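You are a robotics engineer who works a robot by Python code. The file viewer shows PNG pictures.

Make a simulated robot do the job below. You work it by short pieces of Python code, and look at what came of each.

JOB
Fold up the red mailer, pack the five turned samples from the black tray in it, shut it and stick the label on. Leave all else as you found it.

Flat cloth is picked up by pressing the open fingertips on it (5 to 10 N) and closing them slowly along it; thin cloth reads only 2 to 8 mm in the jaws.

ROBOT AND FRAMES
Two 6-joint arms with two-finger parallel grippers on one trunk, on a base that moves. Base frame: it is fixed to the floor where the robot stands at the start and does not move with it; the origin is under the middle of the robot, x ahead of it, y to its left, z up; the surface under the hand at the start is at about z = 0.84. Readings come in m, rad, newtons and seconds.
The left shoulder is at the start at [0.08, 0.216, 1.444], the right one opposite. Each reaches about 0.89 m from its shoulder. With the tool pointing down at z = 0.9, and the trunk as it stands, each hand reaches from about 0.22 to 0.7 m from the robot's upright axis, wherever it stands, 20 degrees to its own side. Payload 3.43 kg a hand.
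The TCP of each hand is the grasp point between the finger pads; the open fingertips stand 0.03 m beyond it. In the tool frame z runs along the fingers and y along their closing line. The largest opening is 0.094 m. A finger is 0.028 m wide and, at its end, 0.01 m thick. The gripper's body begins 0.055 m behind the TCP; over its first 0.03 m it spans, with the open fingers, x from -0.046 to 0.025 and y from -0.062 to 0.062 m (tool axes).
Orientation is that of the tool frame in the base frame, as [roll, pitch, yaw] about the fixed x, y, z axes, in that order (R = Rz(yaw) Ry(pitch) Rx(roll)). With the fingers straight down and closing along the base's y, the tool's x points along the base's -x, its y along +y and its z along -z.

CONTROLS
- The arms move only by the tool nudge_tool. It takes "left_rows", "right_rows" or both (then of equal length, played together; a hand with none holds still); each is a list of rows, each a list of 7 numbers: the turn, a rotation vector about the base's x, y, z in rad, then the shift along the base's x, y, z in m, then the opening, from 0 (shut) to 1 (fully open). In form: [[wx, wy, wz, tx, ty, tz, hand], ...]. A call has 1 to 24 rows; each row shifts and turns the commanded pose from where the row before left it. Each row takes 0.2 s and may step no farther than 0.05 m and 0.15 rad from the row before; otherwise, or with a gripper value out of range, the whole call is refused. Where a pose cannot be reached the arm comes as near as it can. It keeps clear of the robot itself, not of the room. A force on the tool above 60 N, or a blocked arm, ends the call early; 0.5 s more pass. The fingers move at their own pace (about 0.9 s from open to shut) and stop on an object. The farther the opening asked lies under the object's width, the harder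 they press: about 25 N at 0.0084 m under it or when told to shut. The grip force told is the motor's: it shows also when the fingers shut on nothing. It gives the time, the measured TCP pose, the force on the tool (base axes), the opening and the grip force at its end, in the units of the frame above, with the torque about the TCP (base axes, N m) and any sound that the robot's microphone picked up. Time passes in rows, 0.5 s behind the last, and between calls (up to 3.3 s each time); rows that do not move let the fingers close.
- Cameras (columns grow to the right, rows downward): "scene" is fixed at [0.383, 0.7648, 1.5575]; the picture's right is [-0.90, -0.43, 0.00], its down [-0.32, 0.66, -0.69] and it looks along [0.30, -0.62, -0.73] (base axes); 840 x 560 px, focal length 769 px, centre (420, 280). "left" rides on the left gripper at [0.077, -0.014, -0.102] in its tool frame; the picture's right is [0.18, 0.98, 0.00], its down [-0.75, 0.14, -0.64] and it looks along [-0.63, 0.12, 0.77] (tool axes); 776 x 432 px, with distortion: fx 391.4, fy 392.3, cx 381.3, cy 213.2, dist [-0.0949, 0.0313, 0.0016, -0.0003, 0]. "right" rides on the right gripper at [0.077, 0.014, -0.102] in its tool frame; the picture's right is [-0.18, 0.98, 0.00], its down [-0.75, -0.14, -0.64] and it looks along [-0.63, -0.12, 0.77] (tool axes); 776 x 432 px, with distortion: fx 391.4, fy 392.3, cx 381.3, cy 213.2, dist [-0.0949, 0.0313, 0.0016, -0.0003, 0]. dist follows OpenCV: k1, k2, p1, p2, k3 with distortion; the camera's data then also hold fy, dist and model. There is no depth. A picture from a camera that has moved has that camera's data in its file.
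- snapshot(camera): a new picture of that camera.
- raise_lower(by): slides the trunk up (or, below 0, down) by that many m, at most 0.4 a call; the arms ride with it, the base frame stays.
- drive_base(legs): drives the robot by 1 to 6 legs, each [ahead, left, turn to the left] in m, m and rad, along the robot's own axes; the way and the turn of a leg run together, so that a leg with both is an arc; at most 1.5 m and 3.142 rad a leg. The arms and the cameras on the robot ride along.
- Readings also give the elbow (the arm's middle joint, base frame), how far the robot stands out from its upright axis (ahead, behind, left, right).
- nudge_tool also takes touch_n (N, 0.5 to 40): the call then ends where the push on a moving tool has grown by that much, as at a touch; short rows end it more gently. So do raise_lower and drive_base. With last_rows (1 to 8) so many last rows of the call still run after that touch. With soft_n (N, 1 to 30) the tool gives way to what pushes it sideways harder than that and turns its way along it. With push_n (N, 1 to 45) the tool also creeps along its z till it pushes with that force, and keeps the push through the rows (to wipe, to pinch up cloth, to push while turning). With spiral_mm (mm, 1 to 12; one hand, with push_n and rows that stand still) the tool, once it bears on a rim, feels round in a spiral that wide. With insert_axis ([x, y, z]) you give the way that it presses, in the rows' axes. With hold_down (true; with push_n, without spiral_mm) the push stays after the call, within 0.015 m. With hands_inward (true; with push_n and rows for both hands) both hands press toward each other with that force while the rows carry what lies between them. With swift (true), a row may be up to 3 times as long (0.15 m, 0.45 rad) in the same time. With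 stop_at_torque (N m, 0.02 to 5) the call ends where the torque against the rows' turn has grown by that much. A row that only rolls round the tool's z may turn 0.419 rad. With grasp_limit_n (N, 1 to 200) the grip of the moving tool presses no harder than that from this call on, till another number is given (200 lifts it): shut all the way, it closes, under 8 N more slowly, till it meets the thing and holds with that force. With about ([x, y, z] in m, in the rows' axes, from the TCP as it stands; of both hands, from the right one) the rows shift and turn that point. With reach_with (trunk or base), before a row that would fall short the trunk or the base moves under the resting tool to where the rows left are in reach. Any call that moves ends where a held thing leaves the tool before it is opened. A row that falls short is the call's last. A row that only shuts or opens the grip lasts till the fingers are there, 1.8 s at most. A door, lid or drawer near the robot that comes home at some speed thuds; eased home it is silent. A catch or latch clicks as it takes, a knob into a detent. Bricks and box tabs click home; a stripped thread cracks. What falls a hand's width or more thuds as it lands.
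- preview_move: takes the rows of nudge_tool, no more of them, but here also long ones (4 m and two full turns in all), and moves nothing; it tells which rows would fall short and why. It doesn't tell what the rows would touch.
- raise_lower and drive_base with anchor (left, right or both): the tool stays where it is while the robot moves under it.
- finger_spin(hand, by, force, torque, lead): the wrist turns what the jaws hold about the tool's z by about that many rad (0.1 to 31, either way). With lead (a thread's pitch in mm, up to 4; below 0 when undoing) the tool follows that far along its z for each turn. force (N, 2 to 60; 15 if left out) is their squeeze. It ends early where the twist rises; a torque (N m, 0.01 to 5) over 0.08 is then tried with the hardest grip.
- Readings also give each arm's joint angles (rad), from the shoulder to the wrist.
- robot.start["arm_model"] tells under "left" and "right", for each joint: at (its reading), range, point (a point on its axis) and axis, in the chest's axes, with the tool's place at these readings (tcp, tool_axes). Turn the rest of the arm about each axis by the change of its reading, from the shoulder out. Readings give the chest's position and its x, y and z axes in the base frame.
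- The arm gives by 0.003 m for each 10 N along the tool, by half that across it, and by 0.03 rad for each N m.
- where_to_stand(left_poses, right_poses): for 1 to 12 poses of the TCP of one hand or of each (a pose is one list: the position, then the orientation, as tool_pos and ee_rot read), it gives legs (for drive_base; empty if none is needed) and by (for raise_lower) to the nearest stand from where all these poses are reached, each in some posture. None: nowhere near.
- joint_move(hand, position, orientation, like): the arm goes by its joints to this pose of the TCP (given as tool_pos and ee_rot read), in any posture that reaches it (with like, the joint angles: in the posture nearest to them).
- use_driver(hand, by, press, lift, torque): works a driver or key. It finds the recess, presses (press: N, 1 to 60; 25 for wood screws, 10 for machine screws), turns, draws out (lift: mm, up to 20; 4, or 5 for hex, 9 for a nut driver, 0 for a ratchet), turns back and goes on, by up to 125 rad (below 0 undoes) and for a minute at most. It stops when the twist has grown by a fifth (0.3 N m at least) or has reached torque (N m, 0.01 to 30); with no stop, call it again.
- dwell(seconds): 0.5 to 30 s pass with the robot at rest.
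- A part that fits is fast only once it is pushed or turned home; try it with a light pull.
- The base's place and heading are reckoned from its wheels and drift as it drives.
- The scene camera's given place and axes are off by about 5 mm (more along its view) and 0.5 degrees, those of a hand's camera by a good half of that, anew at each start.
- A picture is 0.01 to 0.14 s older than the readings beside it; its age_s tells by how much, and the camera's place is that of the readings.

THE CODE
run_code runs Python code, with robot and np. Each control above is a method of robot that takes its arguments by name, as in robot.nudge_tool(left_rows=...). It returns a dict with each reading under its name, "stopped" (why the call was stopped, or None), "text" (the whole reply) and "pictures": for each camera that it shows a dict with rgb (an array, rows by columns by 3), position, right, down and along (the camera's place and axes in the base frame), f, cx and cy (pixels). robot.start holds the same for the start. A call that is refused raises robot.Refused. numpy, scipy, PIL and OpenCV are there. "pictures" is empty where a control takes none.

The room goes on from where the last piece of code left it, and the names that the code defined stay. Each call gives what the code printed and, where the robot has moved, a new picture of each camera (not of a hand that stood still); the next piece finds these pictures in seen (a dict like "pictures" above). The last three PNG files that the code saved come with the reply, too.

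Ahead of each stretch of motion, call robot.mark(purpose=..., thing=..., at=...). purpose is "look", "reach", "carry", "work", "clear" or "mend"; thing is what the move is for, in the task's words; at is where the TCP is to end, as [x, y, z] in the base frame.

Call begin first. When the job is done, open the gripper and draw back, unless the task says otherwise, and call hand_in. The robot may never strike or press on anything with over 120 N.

Request:
begin()

```text
The code runs in /workdir/runs/start0.
clock: 0.0
left_tool_pos: [0.5966, 0.2246, 1.0404]
left_ee_rot: [-3.139, -0.002, -3.141]
left_force: [-0.3, 0.9, 1.0]
left_ft_torque: [0.03, 0.0, 0.03]
left_opening: 0.0941
left_finger_force: 0.2
left_joint angles: [0.019, 0.52, 0.0, 1.477, 0.0, -1.998, -0.019]
left_elbow: [0.2945, 0.2236, 1.1499]
right_tool_pos: [0.4457, -0.2062, 0.9514]
right_ee_rot: [-3.142, 0.0, -3.141]
right_force: [-0.1, 0.4, 0.6]
right_ft_torque: [0.0, 0.05, 0.04]
right_opening: 0.0937
right_finger_force: 0.2
right_joint angles: [-0.026, 0.049, 0.0, 1.869, 0.0, -1.918, 0.024]
right_elbow: [0.1342, -0.2125, 1.0824]
trunk travel left (down, up): [-0.775, 0.065]
robot x, y, heading: [0.0005, 0.0006, 0.002]
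stands out: [0.643, 0.332, 0.305, 0.304]
chest position: [0.0001, -0.0005, 1.4438]
chest axes: [[1.0, 0.0, -0.0002], [0.0, 1.0, 0.0], [0.0002, 0.0, 1.0]]
at 0 s; pictures: scene, right, left
```

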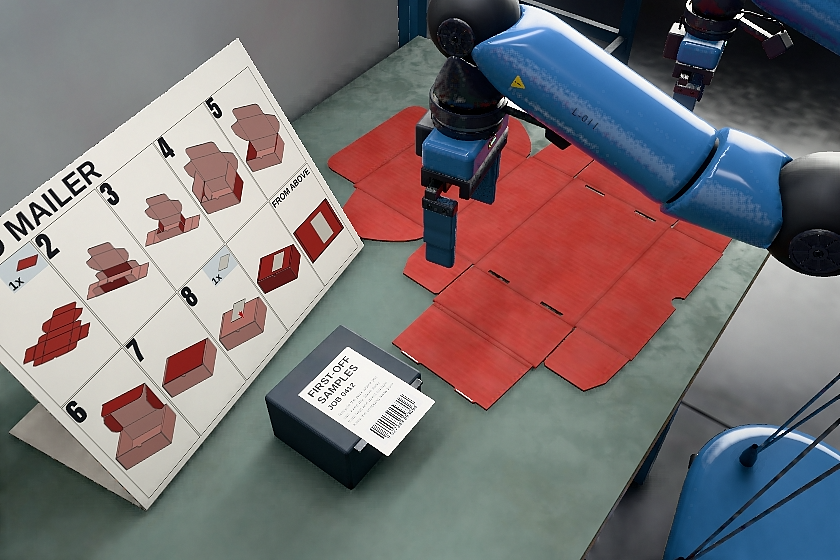

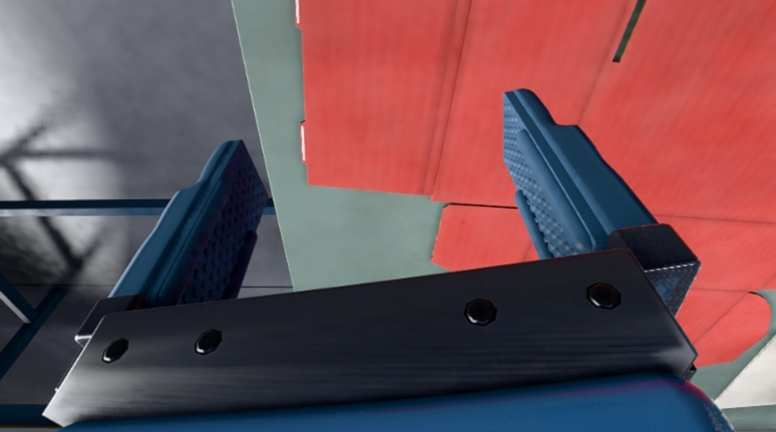

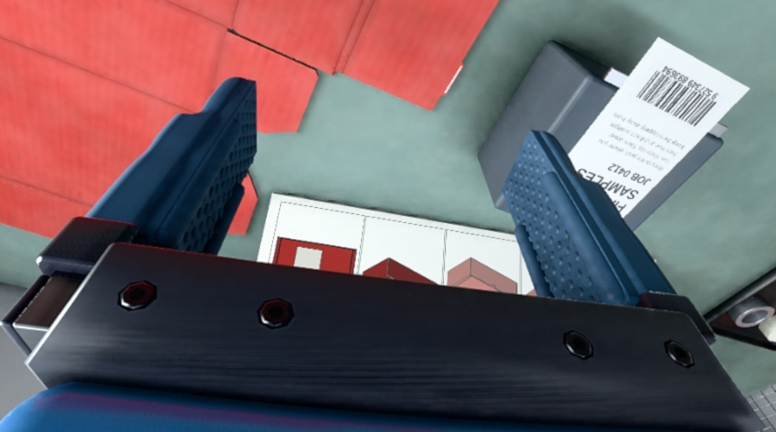

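```python
import numpy as np, cv2, os
from PIL import Image
print(robot.start.keys())
print(robot.start['text'] if 'text' in robot.start else '')
P=robot.start['pictures']
for k,v in P.items():
    print(k,{a:(b if a!='rgb' else b.shape) for a,b in v.items()})
print(robot.start['arm_model'])
def save(img,name,box=None,s=1):
    im=Image.fromarray(np.asarray(img).astype(np.uint8))
    if box: im=im.crop(box)
    if s!=1: im=im.resize((int(im.width*s),int(im.height*s)),Image.LANCZOS)
    im.save(name); return name
save(P['scene']['rgb'],'a.png',(0,30,380,520),3)
save(P['scene']['rgb'],'b.png',(310,80,780,440),3)
print(os.getcwd())
```

```text
dict_keys(['stopped', 'text', 'clock', 'left_tool_pos', 'left_ee_rot', 'left_force', 'left_ft_torque', 'left_opening', 'left_finger_force', 'left_joint angles', 'left_elbow', 'right_tool_pos', 'right_ee_rot', 'right_force', 'right_ft_torque', 'right_opening', 'right_finger_force', 'right_joint angles', 'right_elbow', 'trunk travel left (down, up)', 'robot x, y, heading', 'stands out', 'chest position', 'chest axes', 'pictures', 'arm_model'])
clock: 0.0
left_tool_pos: [0.5966, 0.2246, 1.0404]
left_ee_rot: [-3.139, -0.002, -3.141]
left_force: [-0.3, 0.9, 1.0]
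left_ft_torque: [0.03, 0.0, 0.03]
left_opening: 0.0941
left_finger_force: 0.2
left_joint angles: [0.019, 0.52, 0.0, 1.477, 0.0, -1.998, -0.019]
left_elbow: [0.2945, 0.2236, 1.1499]
right_tool_pos: [0.4457, -0.2062, 0.9514]
right_ee_rot: [-3.142, 0.0, -3.141]
right_force: [-0.1, 0.4, 0.6]
right_ft_torque: [0.0, 0.05, 0.04]
right_opening: 0.0937
right_finger_force: 0.2
right_joint angles: [-0.026, 0.049, 0.0, 1.869, 0.0, -1.918, 0.024]
right_elbow: [0.1342, -0.2125, 1.0824]
trunk travel left (down, up): [-0.775, 0.065]
robot x, y, heading: [0.0005, 0.0006, 0.002]
stands out: [0.643, 0.332, 0.305, 0.304]
chest position: [0.0001, -0.0005, 1.4438]
chest axes: [[1.0, 0.0, -0.0002], [0.0, 1.0, 0.0], [0.0002, 0.0, 1.0]]
scene {'position': array([0.383 , 0.7648, 1.5575]), 'right': array([-0.9008, -0.4343,  0.    ]), 'down': array([-0.3159,  0.6552, -0.6863]), 'along': array([ 0.2981, -0.6182, -0.7273]), 'f': 769.3, 'cx': 420.0, 'cy': 280.0, 'age_s': 0.13, 'rgb': (560, 840, 3)}
right {'position': array([ 0.3678, -0.1914,  1.0526]), 'right': array([ 1.844e-01,  9.828e-01, -2.000e-04]), 'down': array([ 0.7534, -0.1414,  0.6421]), 'along': array([ 0.6311, -0.1185, -0.7666]), 'f': 391.4, 'cx': 381.3, 'cy': 213.2, 'fy': 392.3, 'dist': array([-0.0949,  0.0313,  0.0016, -0.0003,  0.    ]), 'model': 'radial', 'age_s': 0.133, 'rgb': (432, 776, 3)}
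left {'position': array([0.5177, 0.2113, 1.1415]), 'right': array([-0.1852,  0.9827,  0.0017]), 'down': array([0.7538, 0.1409, 0.6419]), 'along': array([ 0.6306,  0.1202, -0.7668]), 'f': 391.4, 'cx': 381.3, 'cy': 213.2, 'fy': 392.3, 'dist': array([-0.0949,  0.0313,  0.0016, -0.0003,  0.    ]), 'model': 'radial', 'age_s': 0.121, 'rgb': (432, 776, 3)}
{'left': {'at': [0.01902, 0.52081, 0.0, 1.4769, 0.0, -1.99753, -0.01902], 'range': [[-1.8675, 1.8675], [-1.15192, 2.16421], [0.0, 0.0], [0.03491, 2.56563], [-2.86234, 2.86234], [-2.00713, 2.00713], [-3.00197, 3.00197]], 'point': [[0.0796, 0.2156, 0.1021], [0.0797, 0.2156, 0.0002], [0.1338, 0.2167, -0.0941], [0.2921, 0.2197, -0.2957], [0.3999, 0.2217, -0.2873], [0.5964, 0.2255, -0.1979], [0.5965, 0.2255, -0.2679]], 'axis': [[-0.0002, 0.0, 1.0], [0.0191, -0.9998, 0.0], [0.0, 0.0, 0.0], [0.0191, -0.9998, 0.0], [-0.91, -0.0174, -0.4142], [0.0191, -0.9998, 0.0], [-0.0003, -0.0001, 1.0]], 'slides': [False, False, False, False, False, False, False], 'tcp': [0.5965, 0.2255, -0.4029], 'tool_axes': [[-1.0, -0.0001, -0.0003], [-0.0001, 1.0, 0.0001], [0.0003, 0.0001, -1.0]]}, 'right': {'at': [-0.02548, 0.04887, 0.0, 1.8689, -0.00017, -1.91742, 0.02531], 'range': [[-1.8675, 1.8675], [-1.15192, 2.16421], [0.0, 0.0], [0.03491, 2.56563], [-2.86234, 2.86234], [-2.00713, 2.00713], [-3.00197, 3.00197]], 'point': [[0.0796, -0.2156, 0.1021], [0.0797, -0.2156, 0.0002], [0.085, -0.2155, -0.1084], [0.1344, -0.2142, -0.36], [0.2425, -0.2115, -0.3602], [0.4455, -0.2063, -0.2867], [0.4455, -0.2063, -0.3567]], 'axis': [[0.0002, 0.0, -1.0], [0.0255, -0.9997, 0.0], [0.0, 0.0, 0.0], [0.0255, -0.9997, 0.0], [0.9401, 0.0239, 0.3402], [0.0254, -0.9997, 0.0002], [0.0005, -0.0002, -1.0]], 'slides': [False, False, False, False, False, False, False], 'tcp': [0.4456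, -0.2064, -0.4917], 'tool_axes': [[-1.0, -0.0001, -0.0005], [-0.0001, 1.0, -0.0002], [0.0005, -0.0002, -1.0]]}}
/workdir/runs/start0
at 0 s; pictures: a.png, b.png
```

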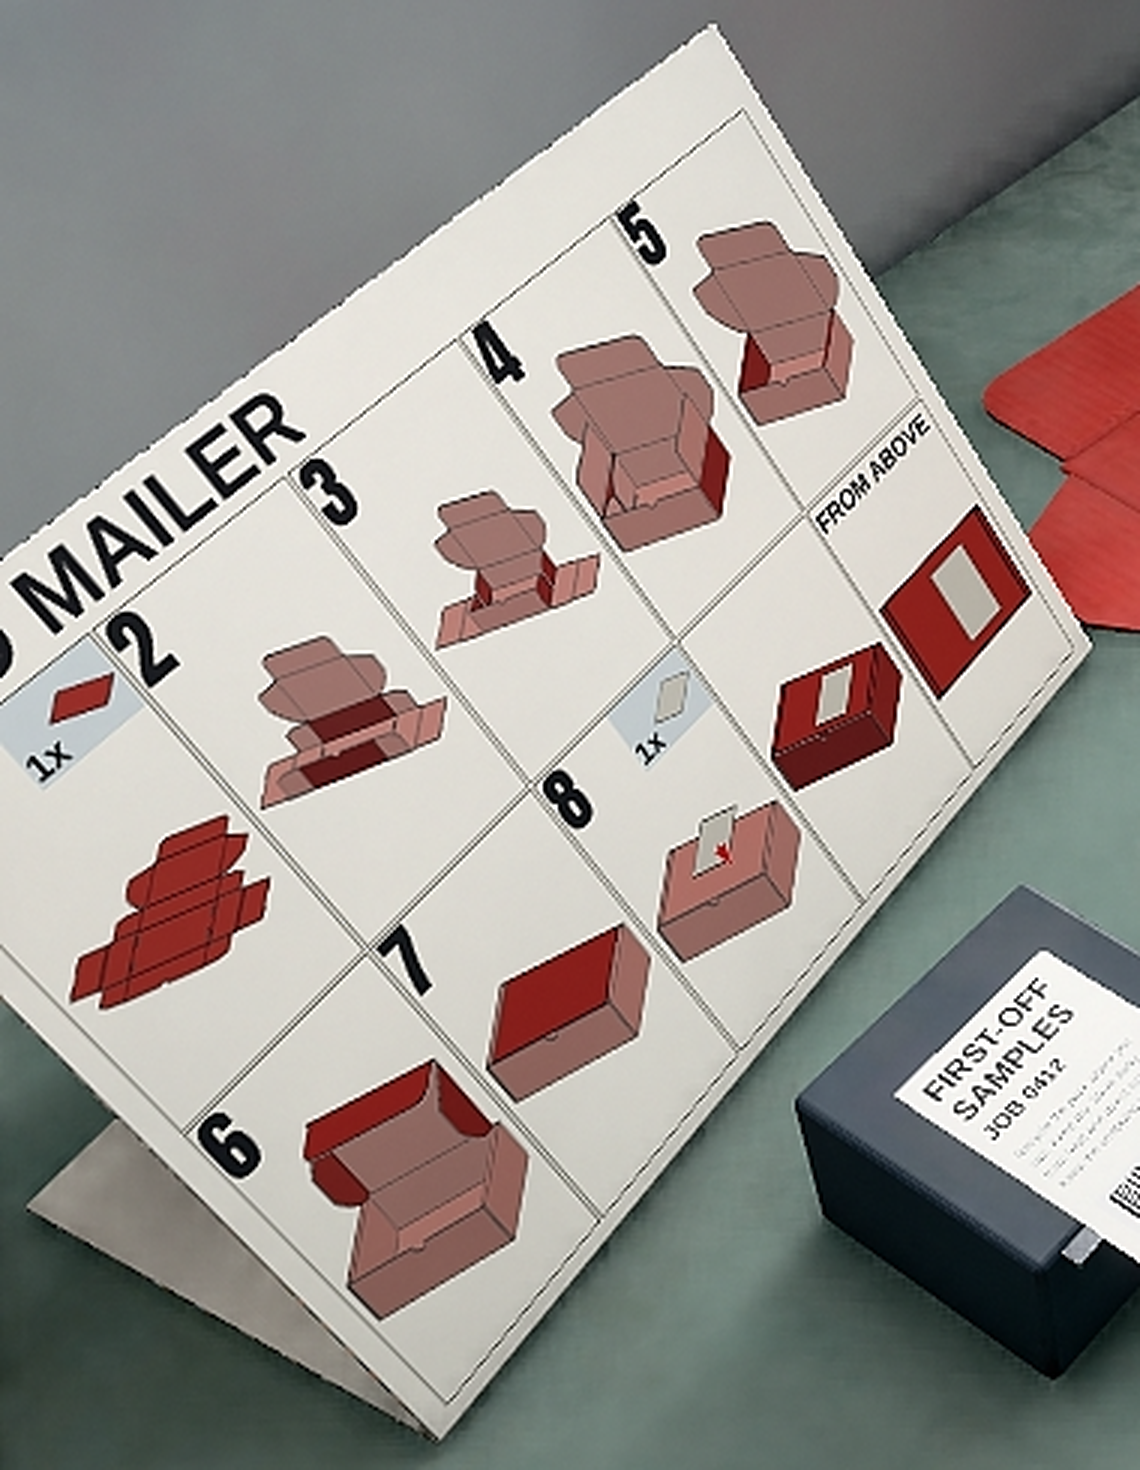

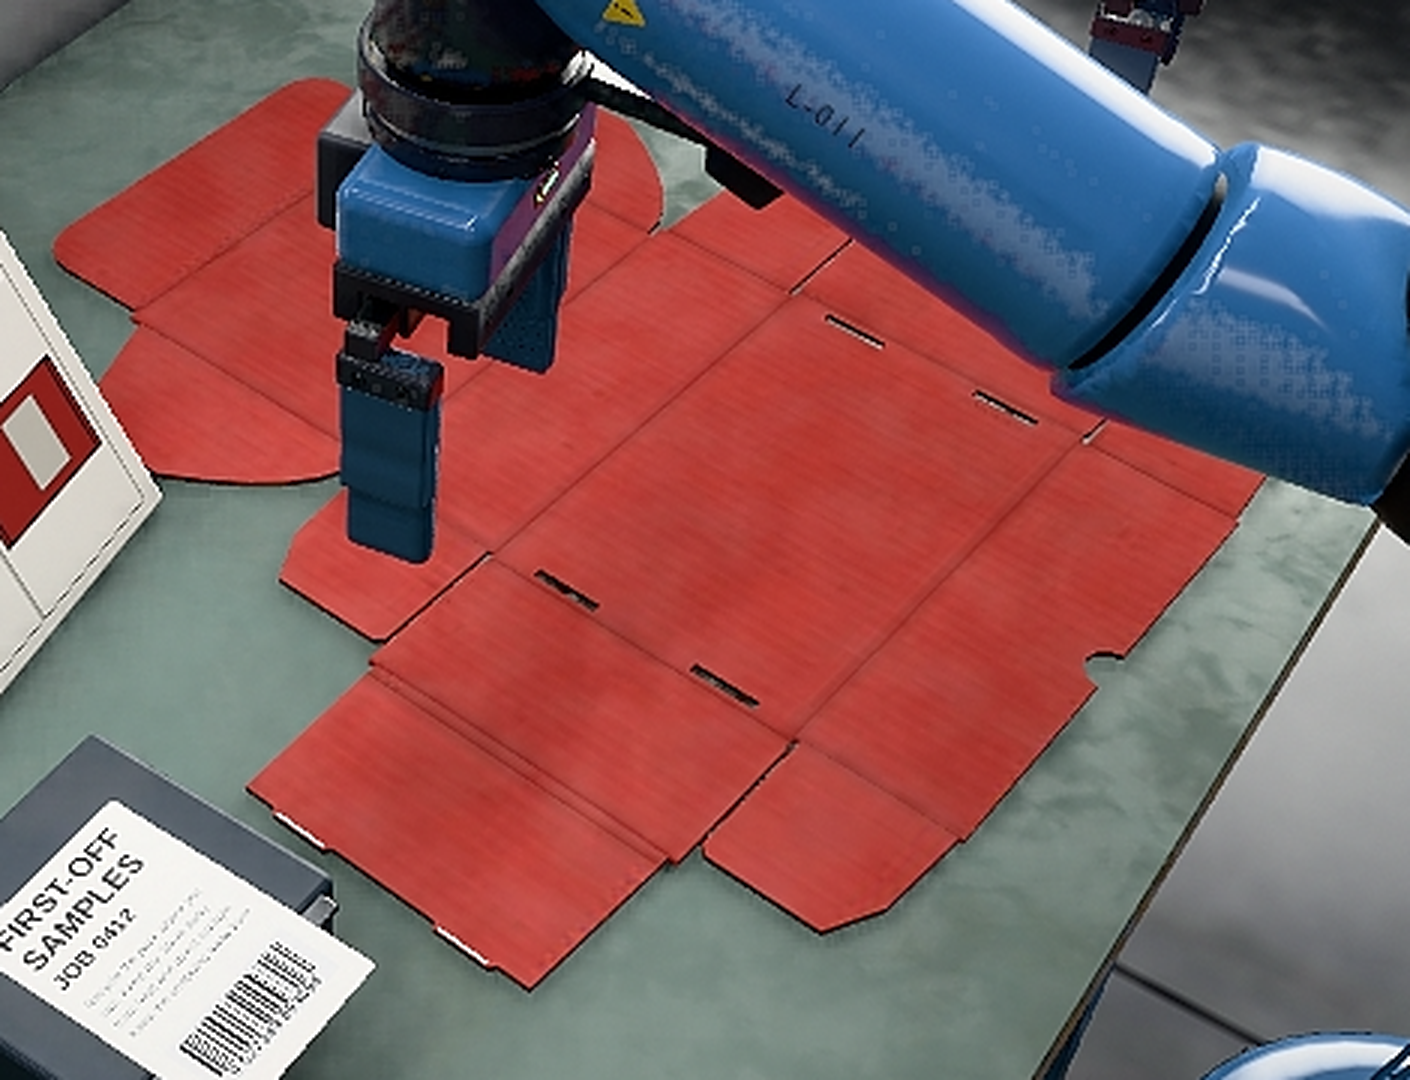

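```python
def ray(cam,u,v):
    if 'dist' in cam:
        K=np.array([[cam['f'],0,cam['cx']],[0,cam['fy'],cam['cy']],[0,0,1.]])
        p=cv2.undistortPointsIter(np.array([[[u,v]]],float),K,np.array(cam['dist'],float),None,None,(3,100,1e-9))[0,0]
    else: p=((u-cam['cx'])/cam['f'],(v-cam['cy'])/cam['f'])
    d=np.array(cam['right'])*p[0]+np.array(cam['down'])*p[1]+np.array(cam['along'])
    return np.array(cam['position'],float),d/np.linalg.norm(d)
def onz(cam,u,v,z):
    o,d=ray(cam,u,v); return o+d*(z-o[2])/d[2]
def proj(cam,X):
    X=np.atleast_2d(np.array(X,float))-np.array(cam['position'])
    z=X@np.array(cam['along']); x=X@np.array(cam['right'])/z; y=X@np.array(cam['down'])/z
    if 'dist' in cam:
        k1,k2,p1,p2,k3=cam['dist']; r2=x*x+y*y
        f=1+k1*r2+k2*r2*r2+k3*r2**3
        x,y=x*f+2*p1*x*y+p2*(r2+2*x*x), y*f+p1*(r2+2*y*y)+2*p2*x*y
        bad=(z<=0)|(r2>3)
        out=np.stack([cam['f']*x+cam['cx'],cam['fy']*y+cam['cy']],1); out[bad]=-1000; return out
    return np.stack([cam['f']*x+cam['cx'],cam['f']*y+cam['cy']],1)
def topview(cam,z,xr,yr,ppm=1500,grid=0.05):
    xs=np.arange(xr[1],xr[0],-1/ppm); ys=np.arange(yr[1],yr[0],-1/ppm)
    Y,X=np.meshgrid(ys,xs)
    uv=proj(cam,np.stack([X.ravel(),Y.ravel(),np.full(X.size,z)],1)).astype(np.float32)
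    im=cv2.remap(np.ascontiguousarray(cam['rgb']),uv[:,0].reshape(X.shape),uv[:,1].reshape(X.shape),cv2.INTER_CUBIC)
    if grid:
        ov=im.copy()
        for x in np.arange(np.ceil(xr[0]/grid)*grid,xr[1],grid):
            r=int(round((xr[1]-x)*ppm)); cv2.line(ov,(0,r),(im.shape[1],r),(255,255,0),1)
        for y in np.arange(np.ceil(yr[0]/grid)*grid,yr[1],grid):
            c=int(round((yr[1]-y)*ppm)); cv2.line(ov,(c,0),(c,im.shape[0]),(255,255,0),1)
        im=cv2.addWeighted(im,0.7,ov,0.3,0)
        for x in np.arange(np.ceil(xr[0]/grid)*grid,xr[1],grid):
            r=int(round((xr[1]-x)*ppm)); cv2.putText(im,'%.2f'%x,(2,r-2),0,0.45,(255,255,0),1)
        for y in np.arange(np.ceil(yr[0]/grid)*grid,yr[1],grid):
            c=int(round((yr[1]-y)*ppm)); cv2.putText(im,'%.2f'%y,(c+2,12),0,0.45,(255,255,0),1)
    return im
S0=P['scene']
save(topview(S0,0.843,(0.2,1.0),(-0.4,0.7),1300),'a.png')
src=np.float32([[247,67],[358,245],[148,497],[62,407]]) 
# card grid corners: top right, bottom right, bottom left, left middle line
H=cv2.getPerspectiveTransform(src,np.float32([[1750,100],[1750,1000],[50,1000],[50,550]]))
save(cv2.warpPerspective(S0['rgb'],H,(1800,1050),flags=cv2.INTER_CUBIC),'b.png')
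save(topview(P['left'],0.843,(0.4,1.1),(-0.2,0.9),1200),'c.png')
```

```text
at 0 s; pictures: a.png, b.png, c.png
```

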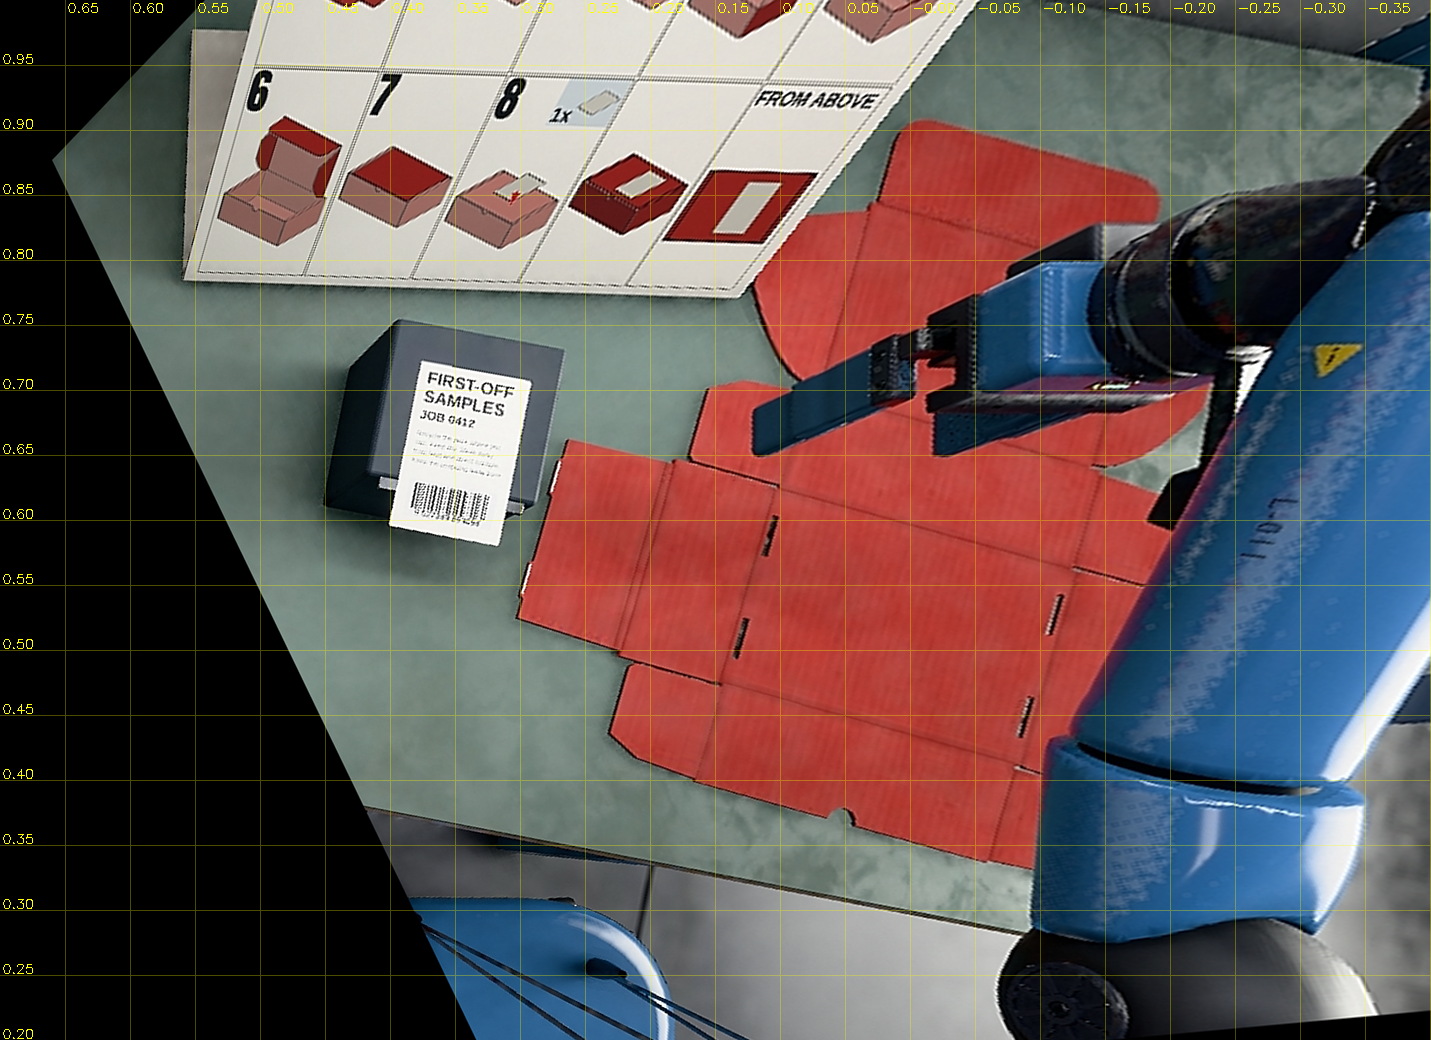

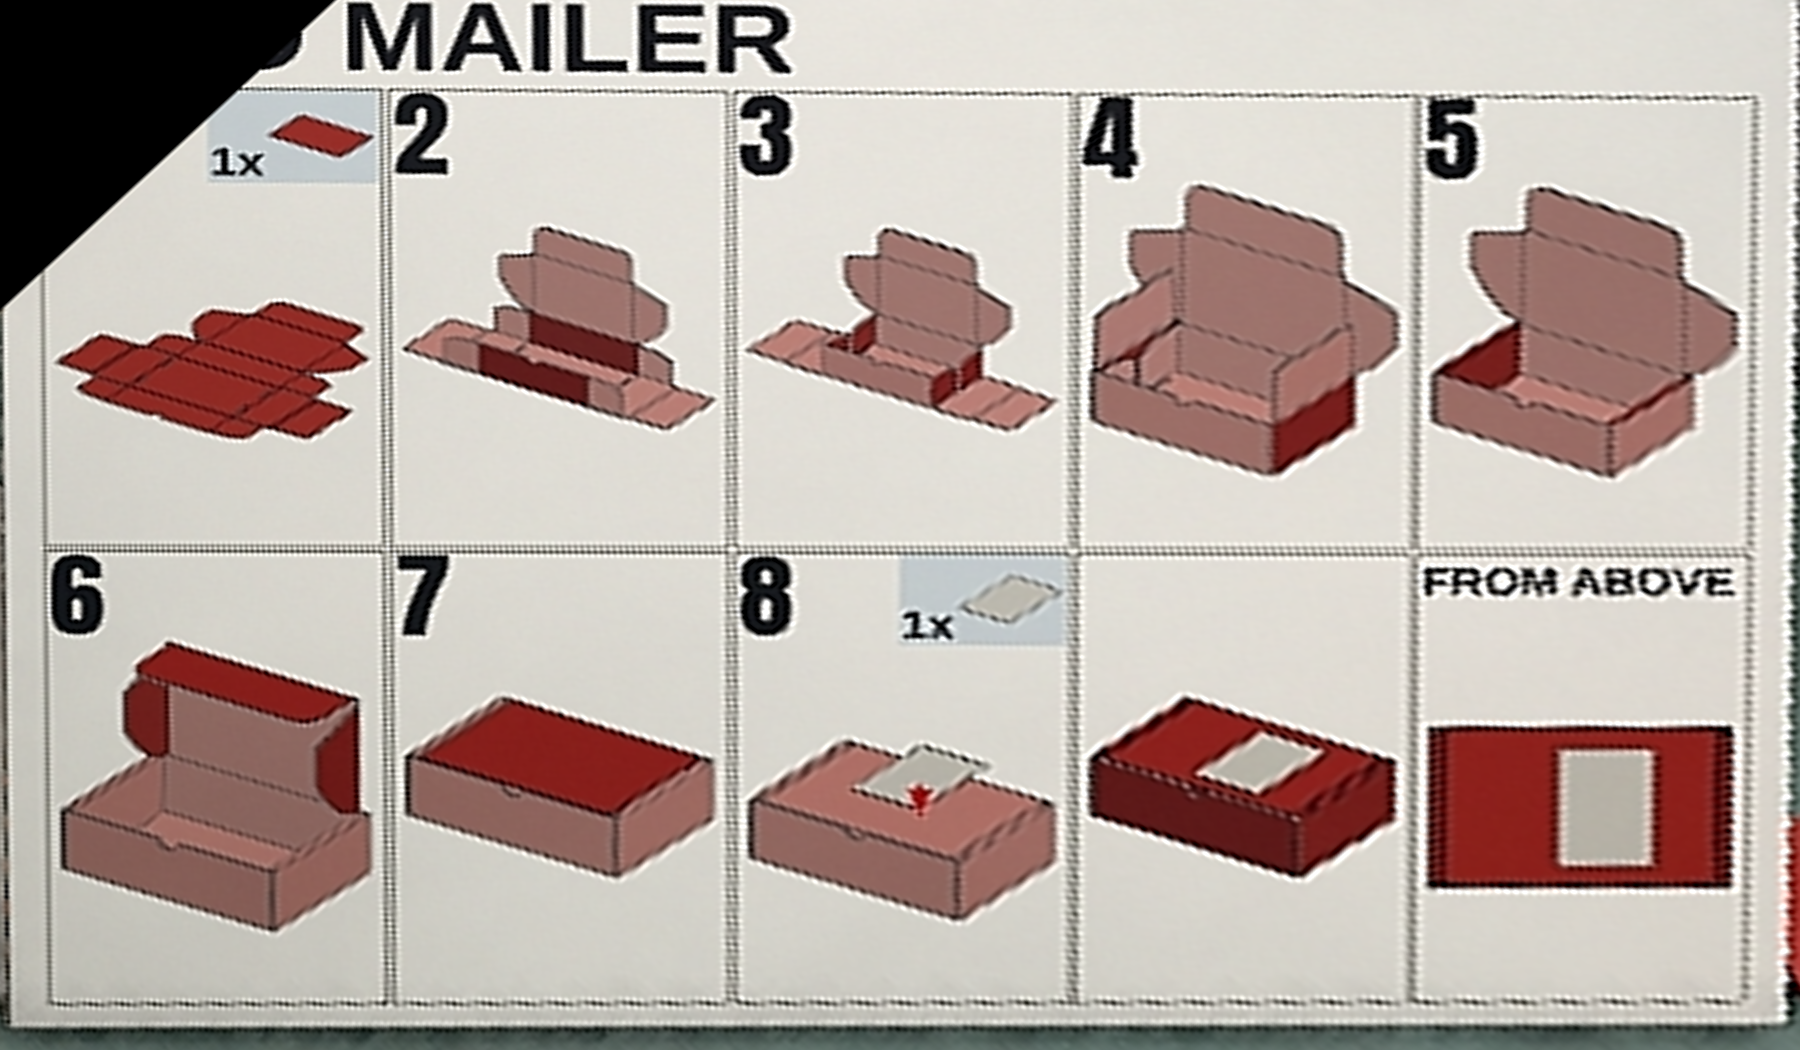

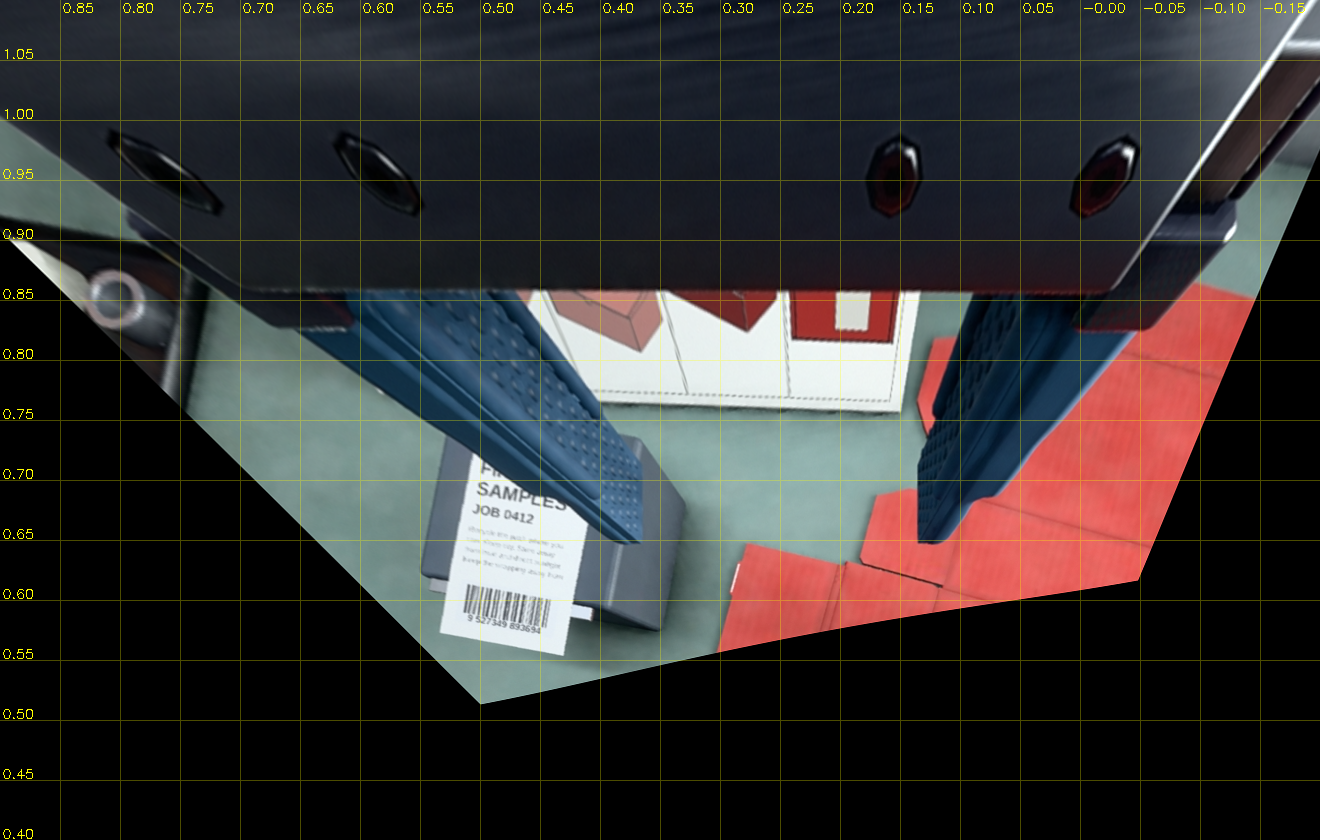

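```python
import time
save(topview(P['right'],0.843,(0.35,0.85),(-0.45,0.1),2200),'a.png')
save(P['right']['rgb'],'b.png',(220,0,776,400),2.6)
save(P['left']['rgb'],'c.png',(0,0,776,400),2.2)
```

```text
at 0 s; pictures: a.png, b.png, c.png
```

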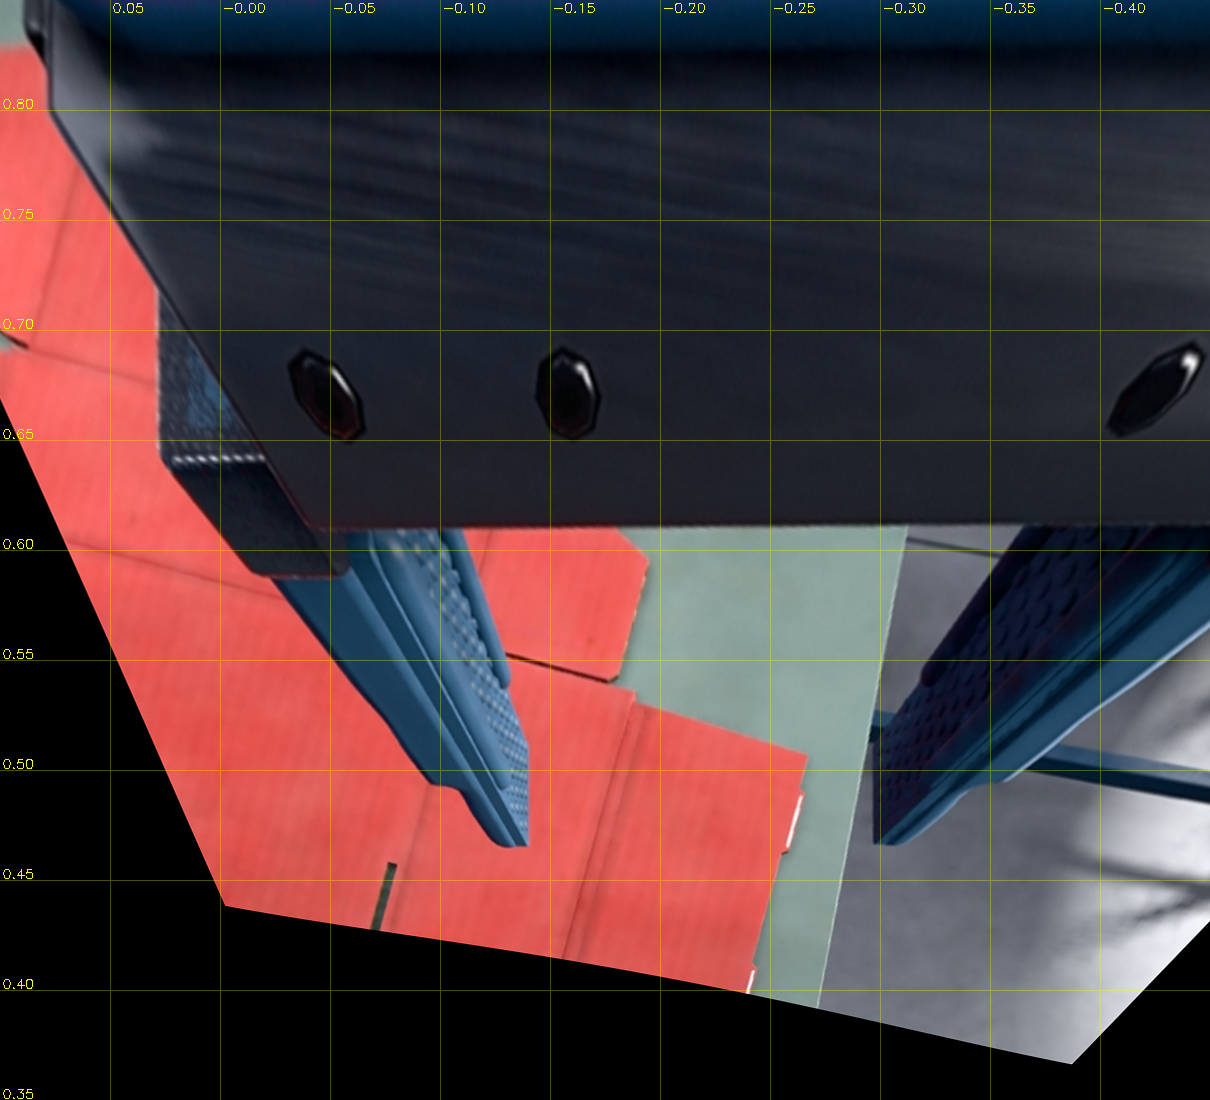

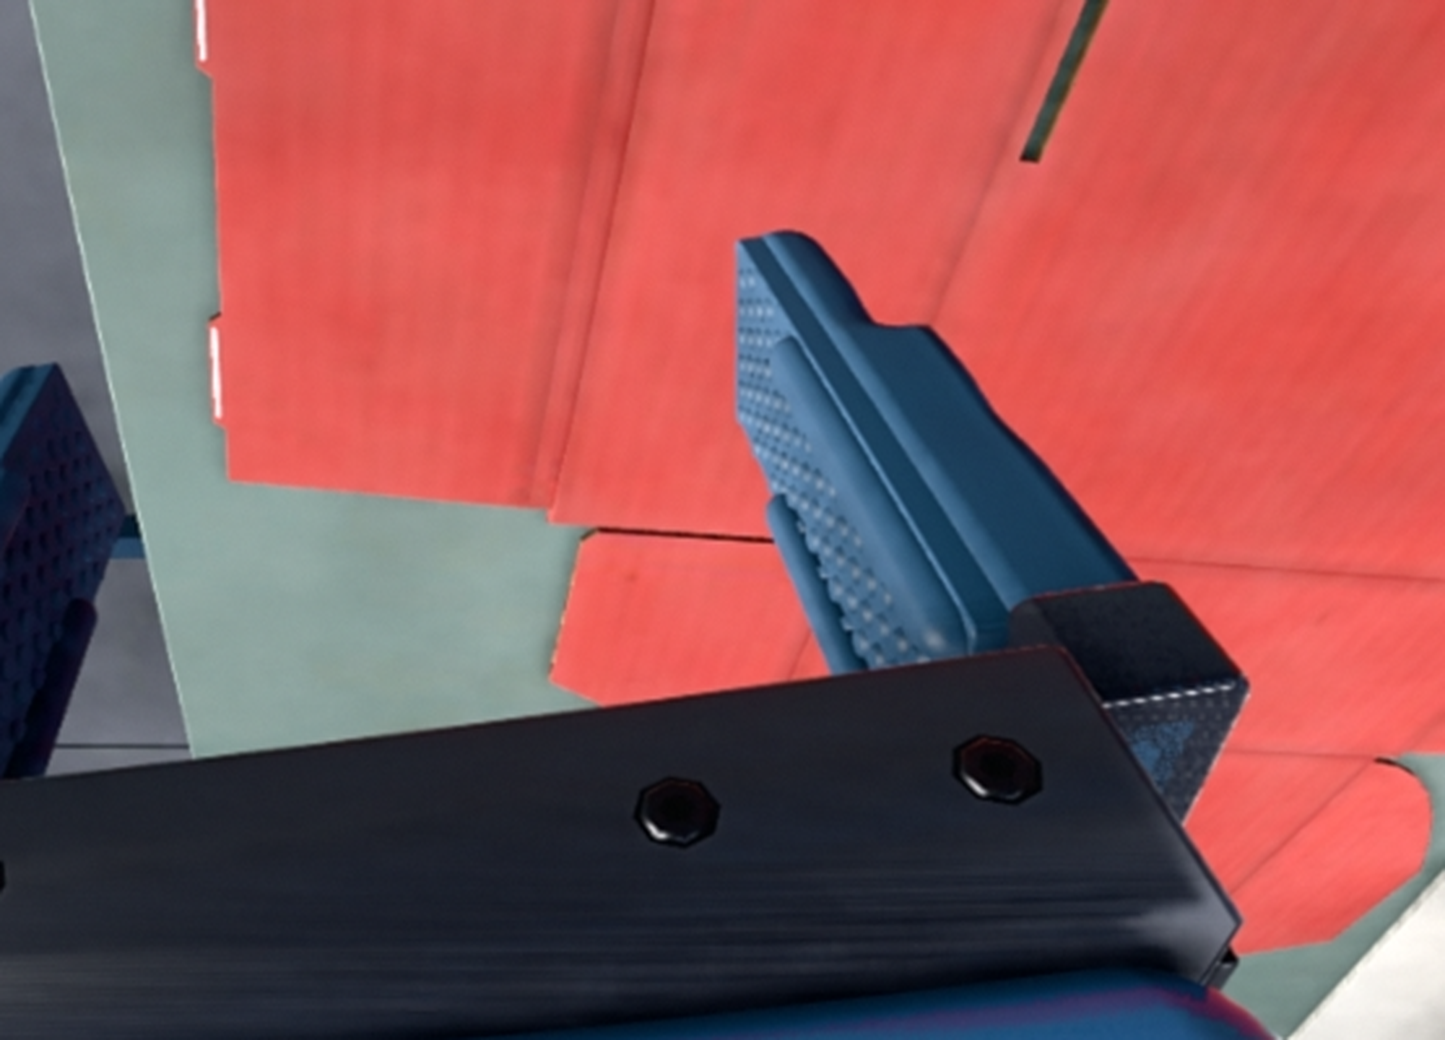

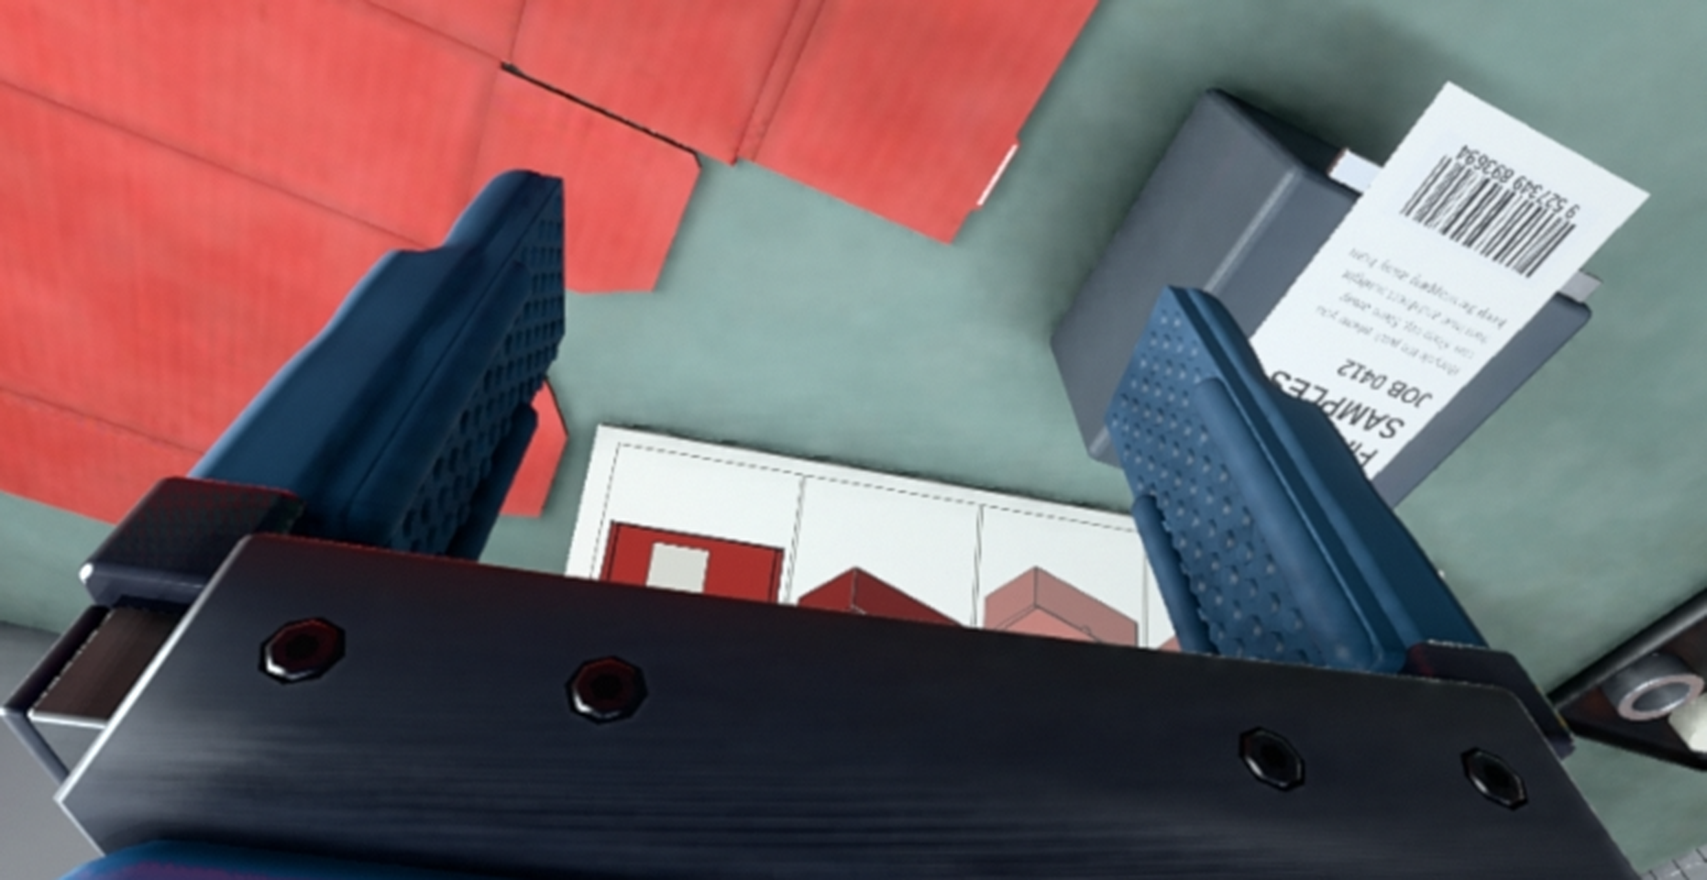

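```python
def Rz(a): c,s=np.cos(a),np.sin(a); return np.array([[c,-s,0],[s,c,0],[0,0,1.]])
def Ry(a): c,s=np.cos(a),np.sin(a); return np.array([[c,0,s],[0,1,0],[-s,0,c]])
def Rx(a): c,s=np.cos(a),np.sin(a); return np.array([[1,0,0],[0,c,-s],[0,s,c]])
def planeview(cam,O,A,B,ar,br,ppm=2500,grid=0.02):
    # rows: along A descending, columns: along B descending
    xs=np.arange(ar[1],ar[0],-1/ppm); ys=np.arange(br[1],br[0],-1/ppm)
    Y,X=np.meshgrid(ys,xs)
    pts=np.array(O)+X.reshape(-1,1)*np.array(A)+Y.reshape(-1,1)*np.array(B)
    uv=proj(cam,pts).astype(np.float32)
    im=cv2.remap(np.ascontiguousarray(cam['rgb']),uv[:,0].reshape(X.shape),uv[:,1].reshape(X.shape),cv2.INTER_CUBIC)
    if grid:
        ov=im.copy()
        gx=np.arange(np.ceil(ar[0]/grid),ar[1]/grid)*grid; gy=np.arange(np.ceil(br[0]/grid),br[1]/grid)*grid
        for x in gx:
            r=int(round((ar[1]-x)*ppm)); cv2.line(ov,(0,r),(im.shape[1],r),(255,255,0),1)
        for y in gy:
            c=int(round((br[1]-y)*ppm)); cv2.line(ov,(c,0),(c,im.shape[0]),(255,255,0),1)
        im=cv2.addWeighted(im,0.75,ov,0.25,0)
        for x in gx:
            r=int(round((ar[1]-x)*ppm)); cv2.putText(im,'%d'%round(x*1000),(2,r-2),0,0.42,(255,255,0),1)
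        for y in gy:
            c=int(round((br[1]-y)*ppm)); cv2.putText(im,'%d'%round(y*1000),(c+2,12),0,0.42,(255,255,0),1)
    return im
R0=Rz(np.radians(-15.6))
save(planeview(S0,[0.518,0.0105,0.843],R0[:,0],R0[:,1],(-0.22,0.42),(-0.32,0.32),2400),'a.png')
save(planeview(P['right'],[0.518,0.0105,0.843],R0[:,0],R0[:,1],(-0.1,0.35),(-0.32,0.16),2400),'b.png')
save(planeview(P['left'],[0.518,0.0105,0.843],R0[:,0],R0[:,1],(-0.05,0.42),(-0.1,0.35),2400),'c.png')
```

```text
at 0 s; pictures: a.png, b.png, c.png
```

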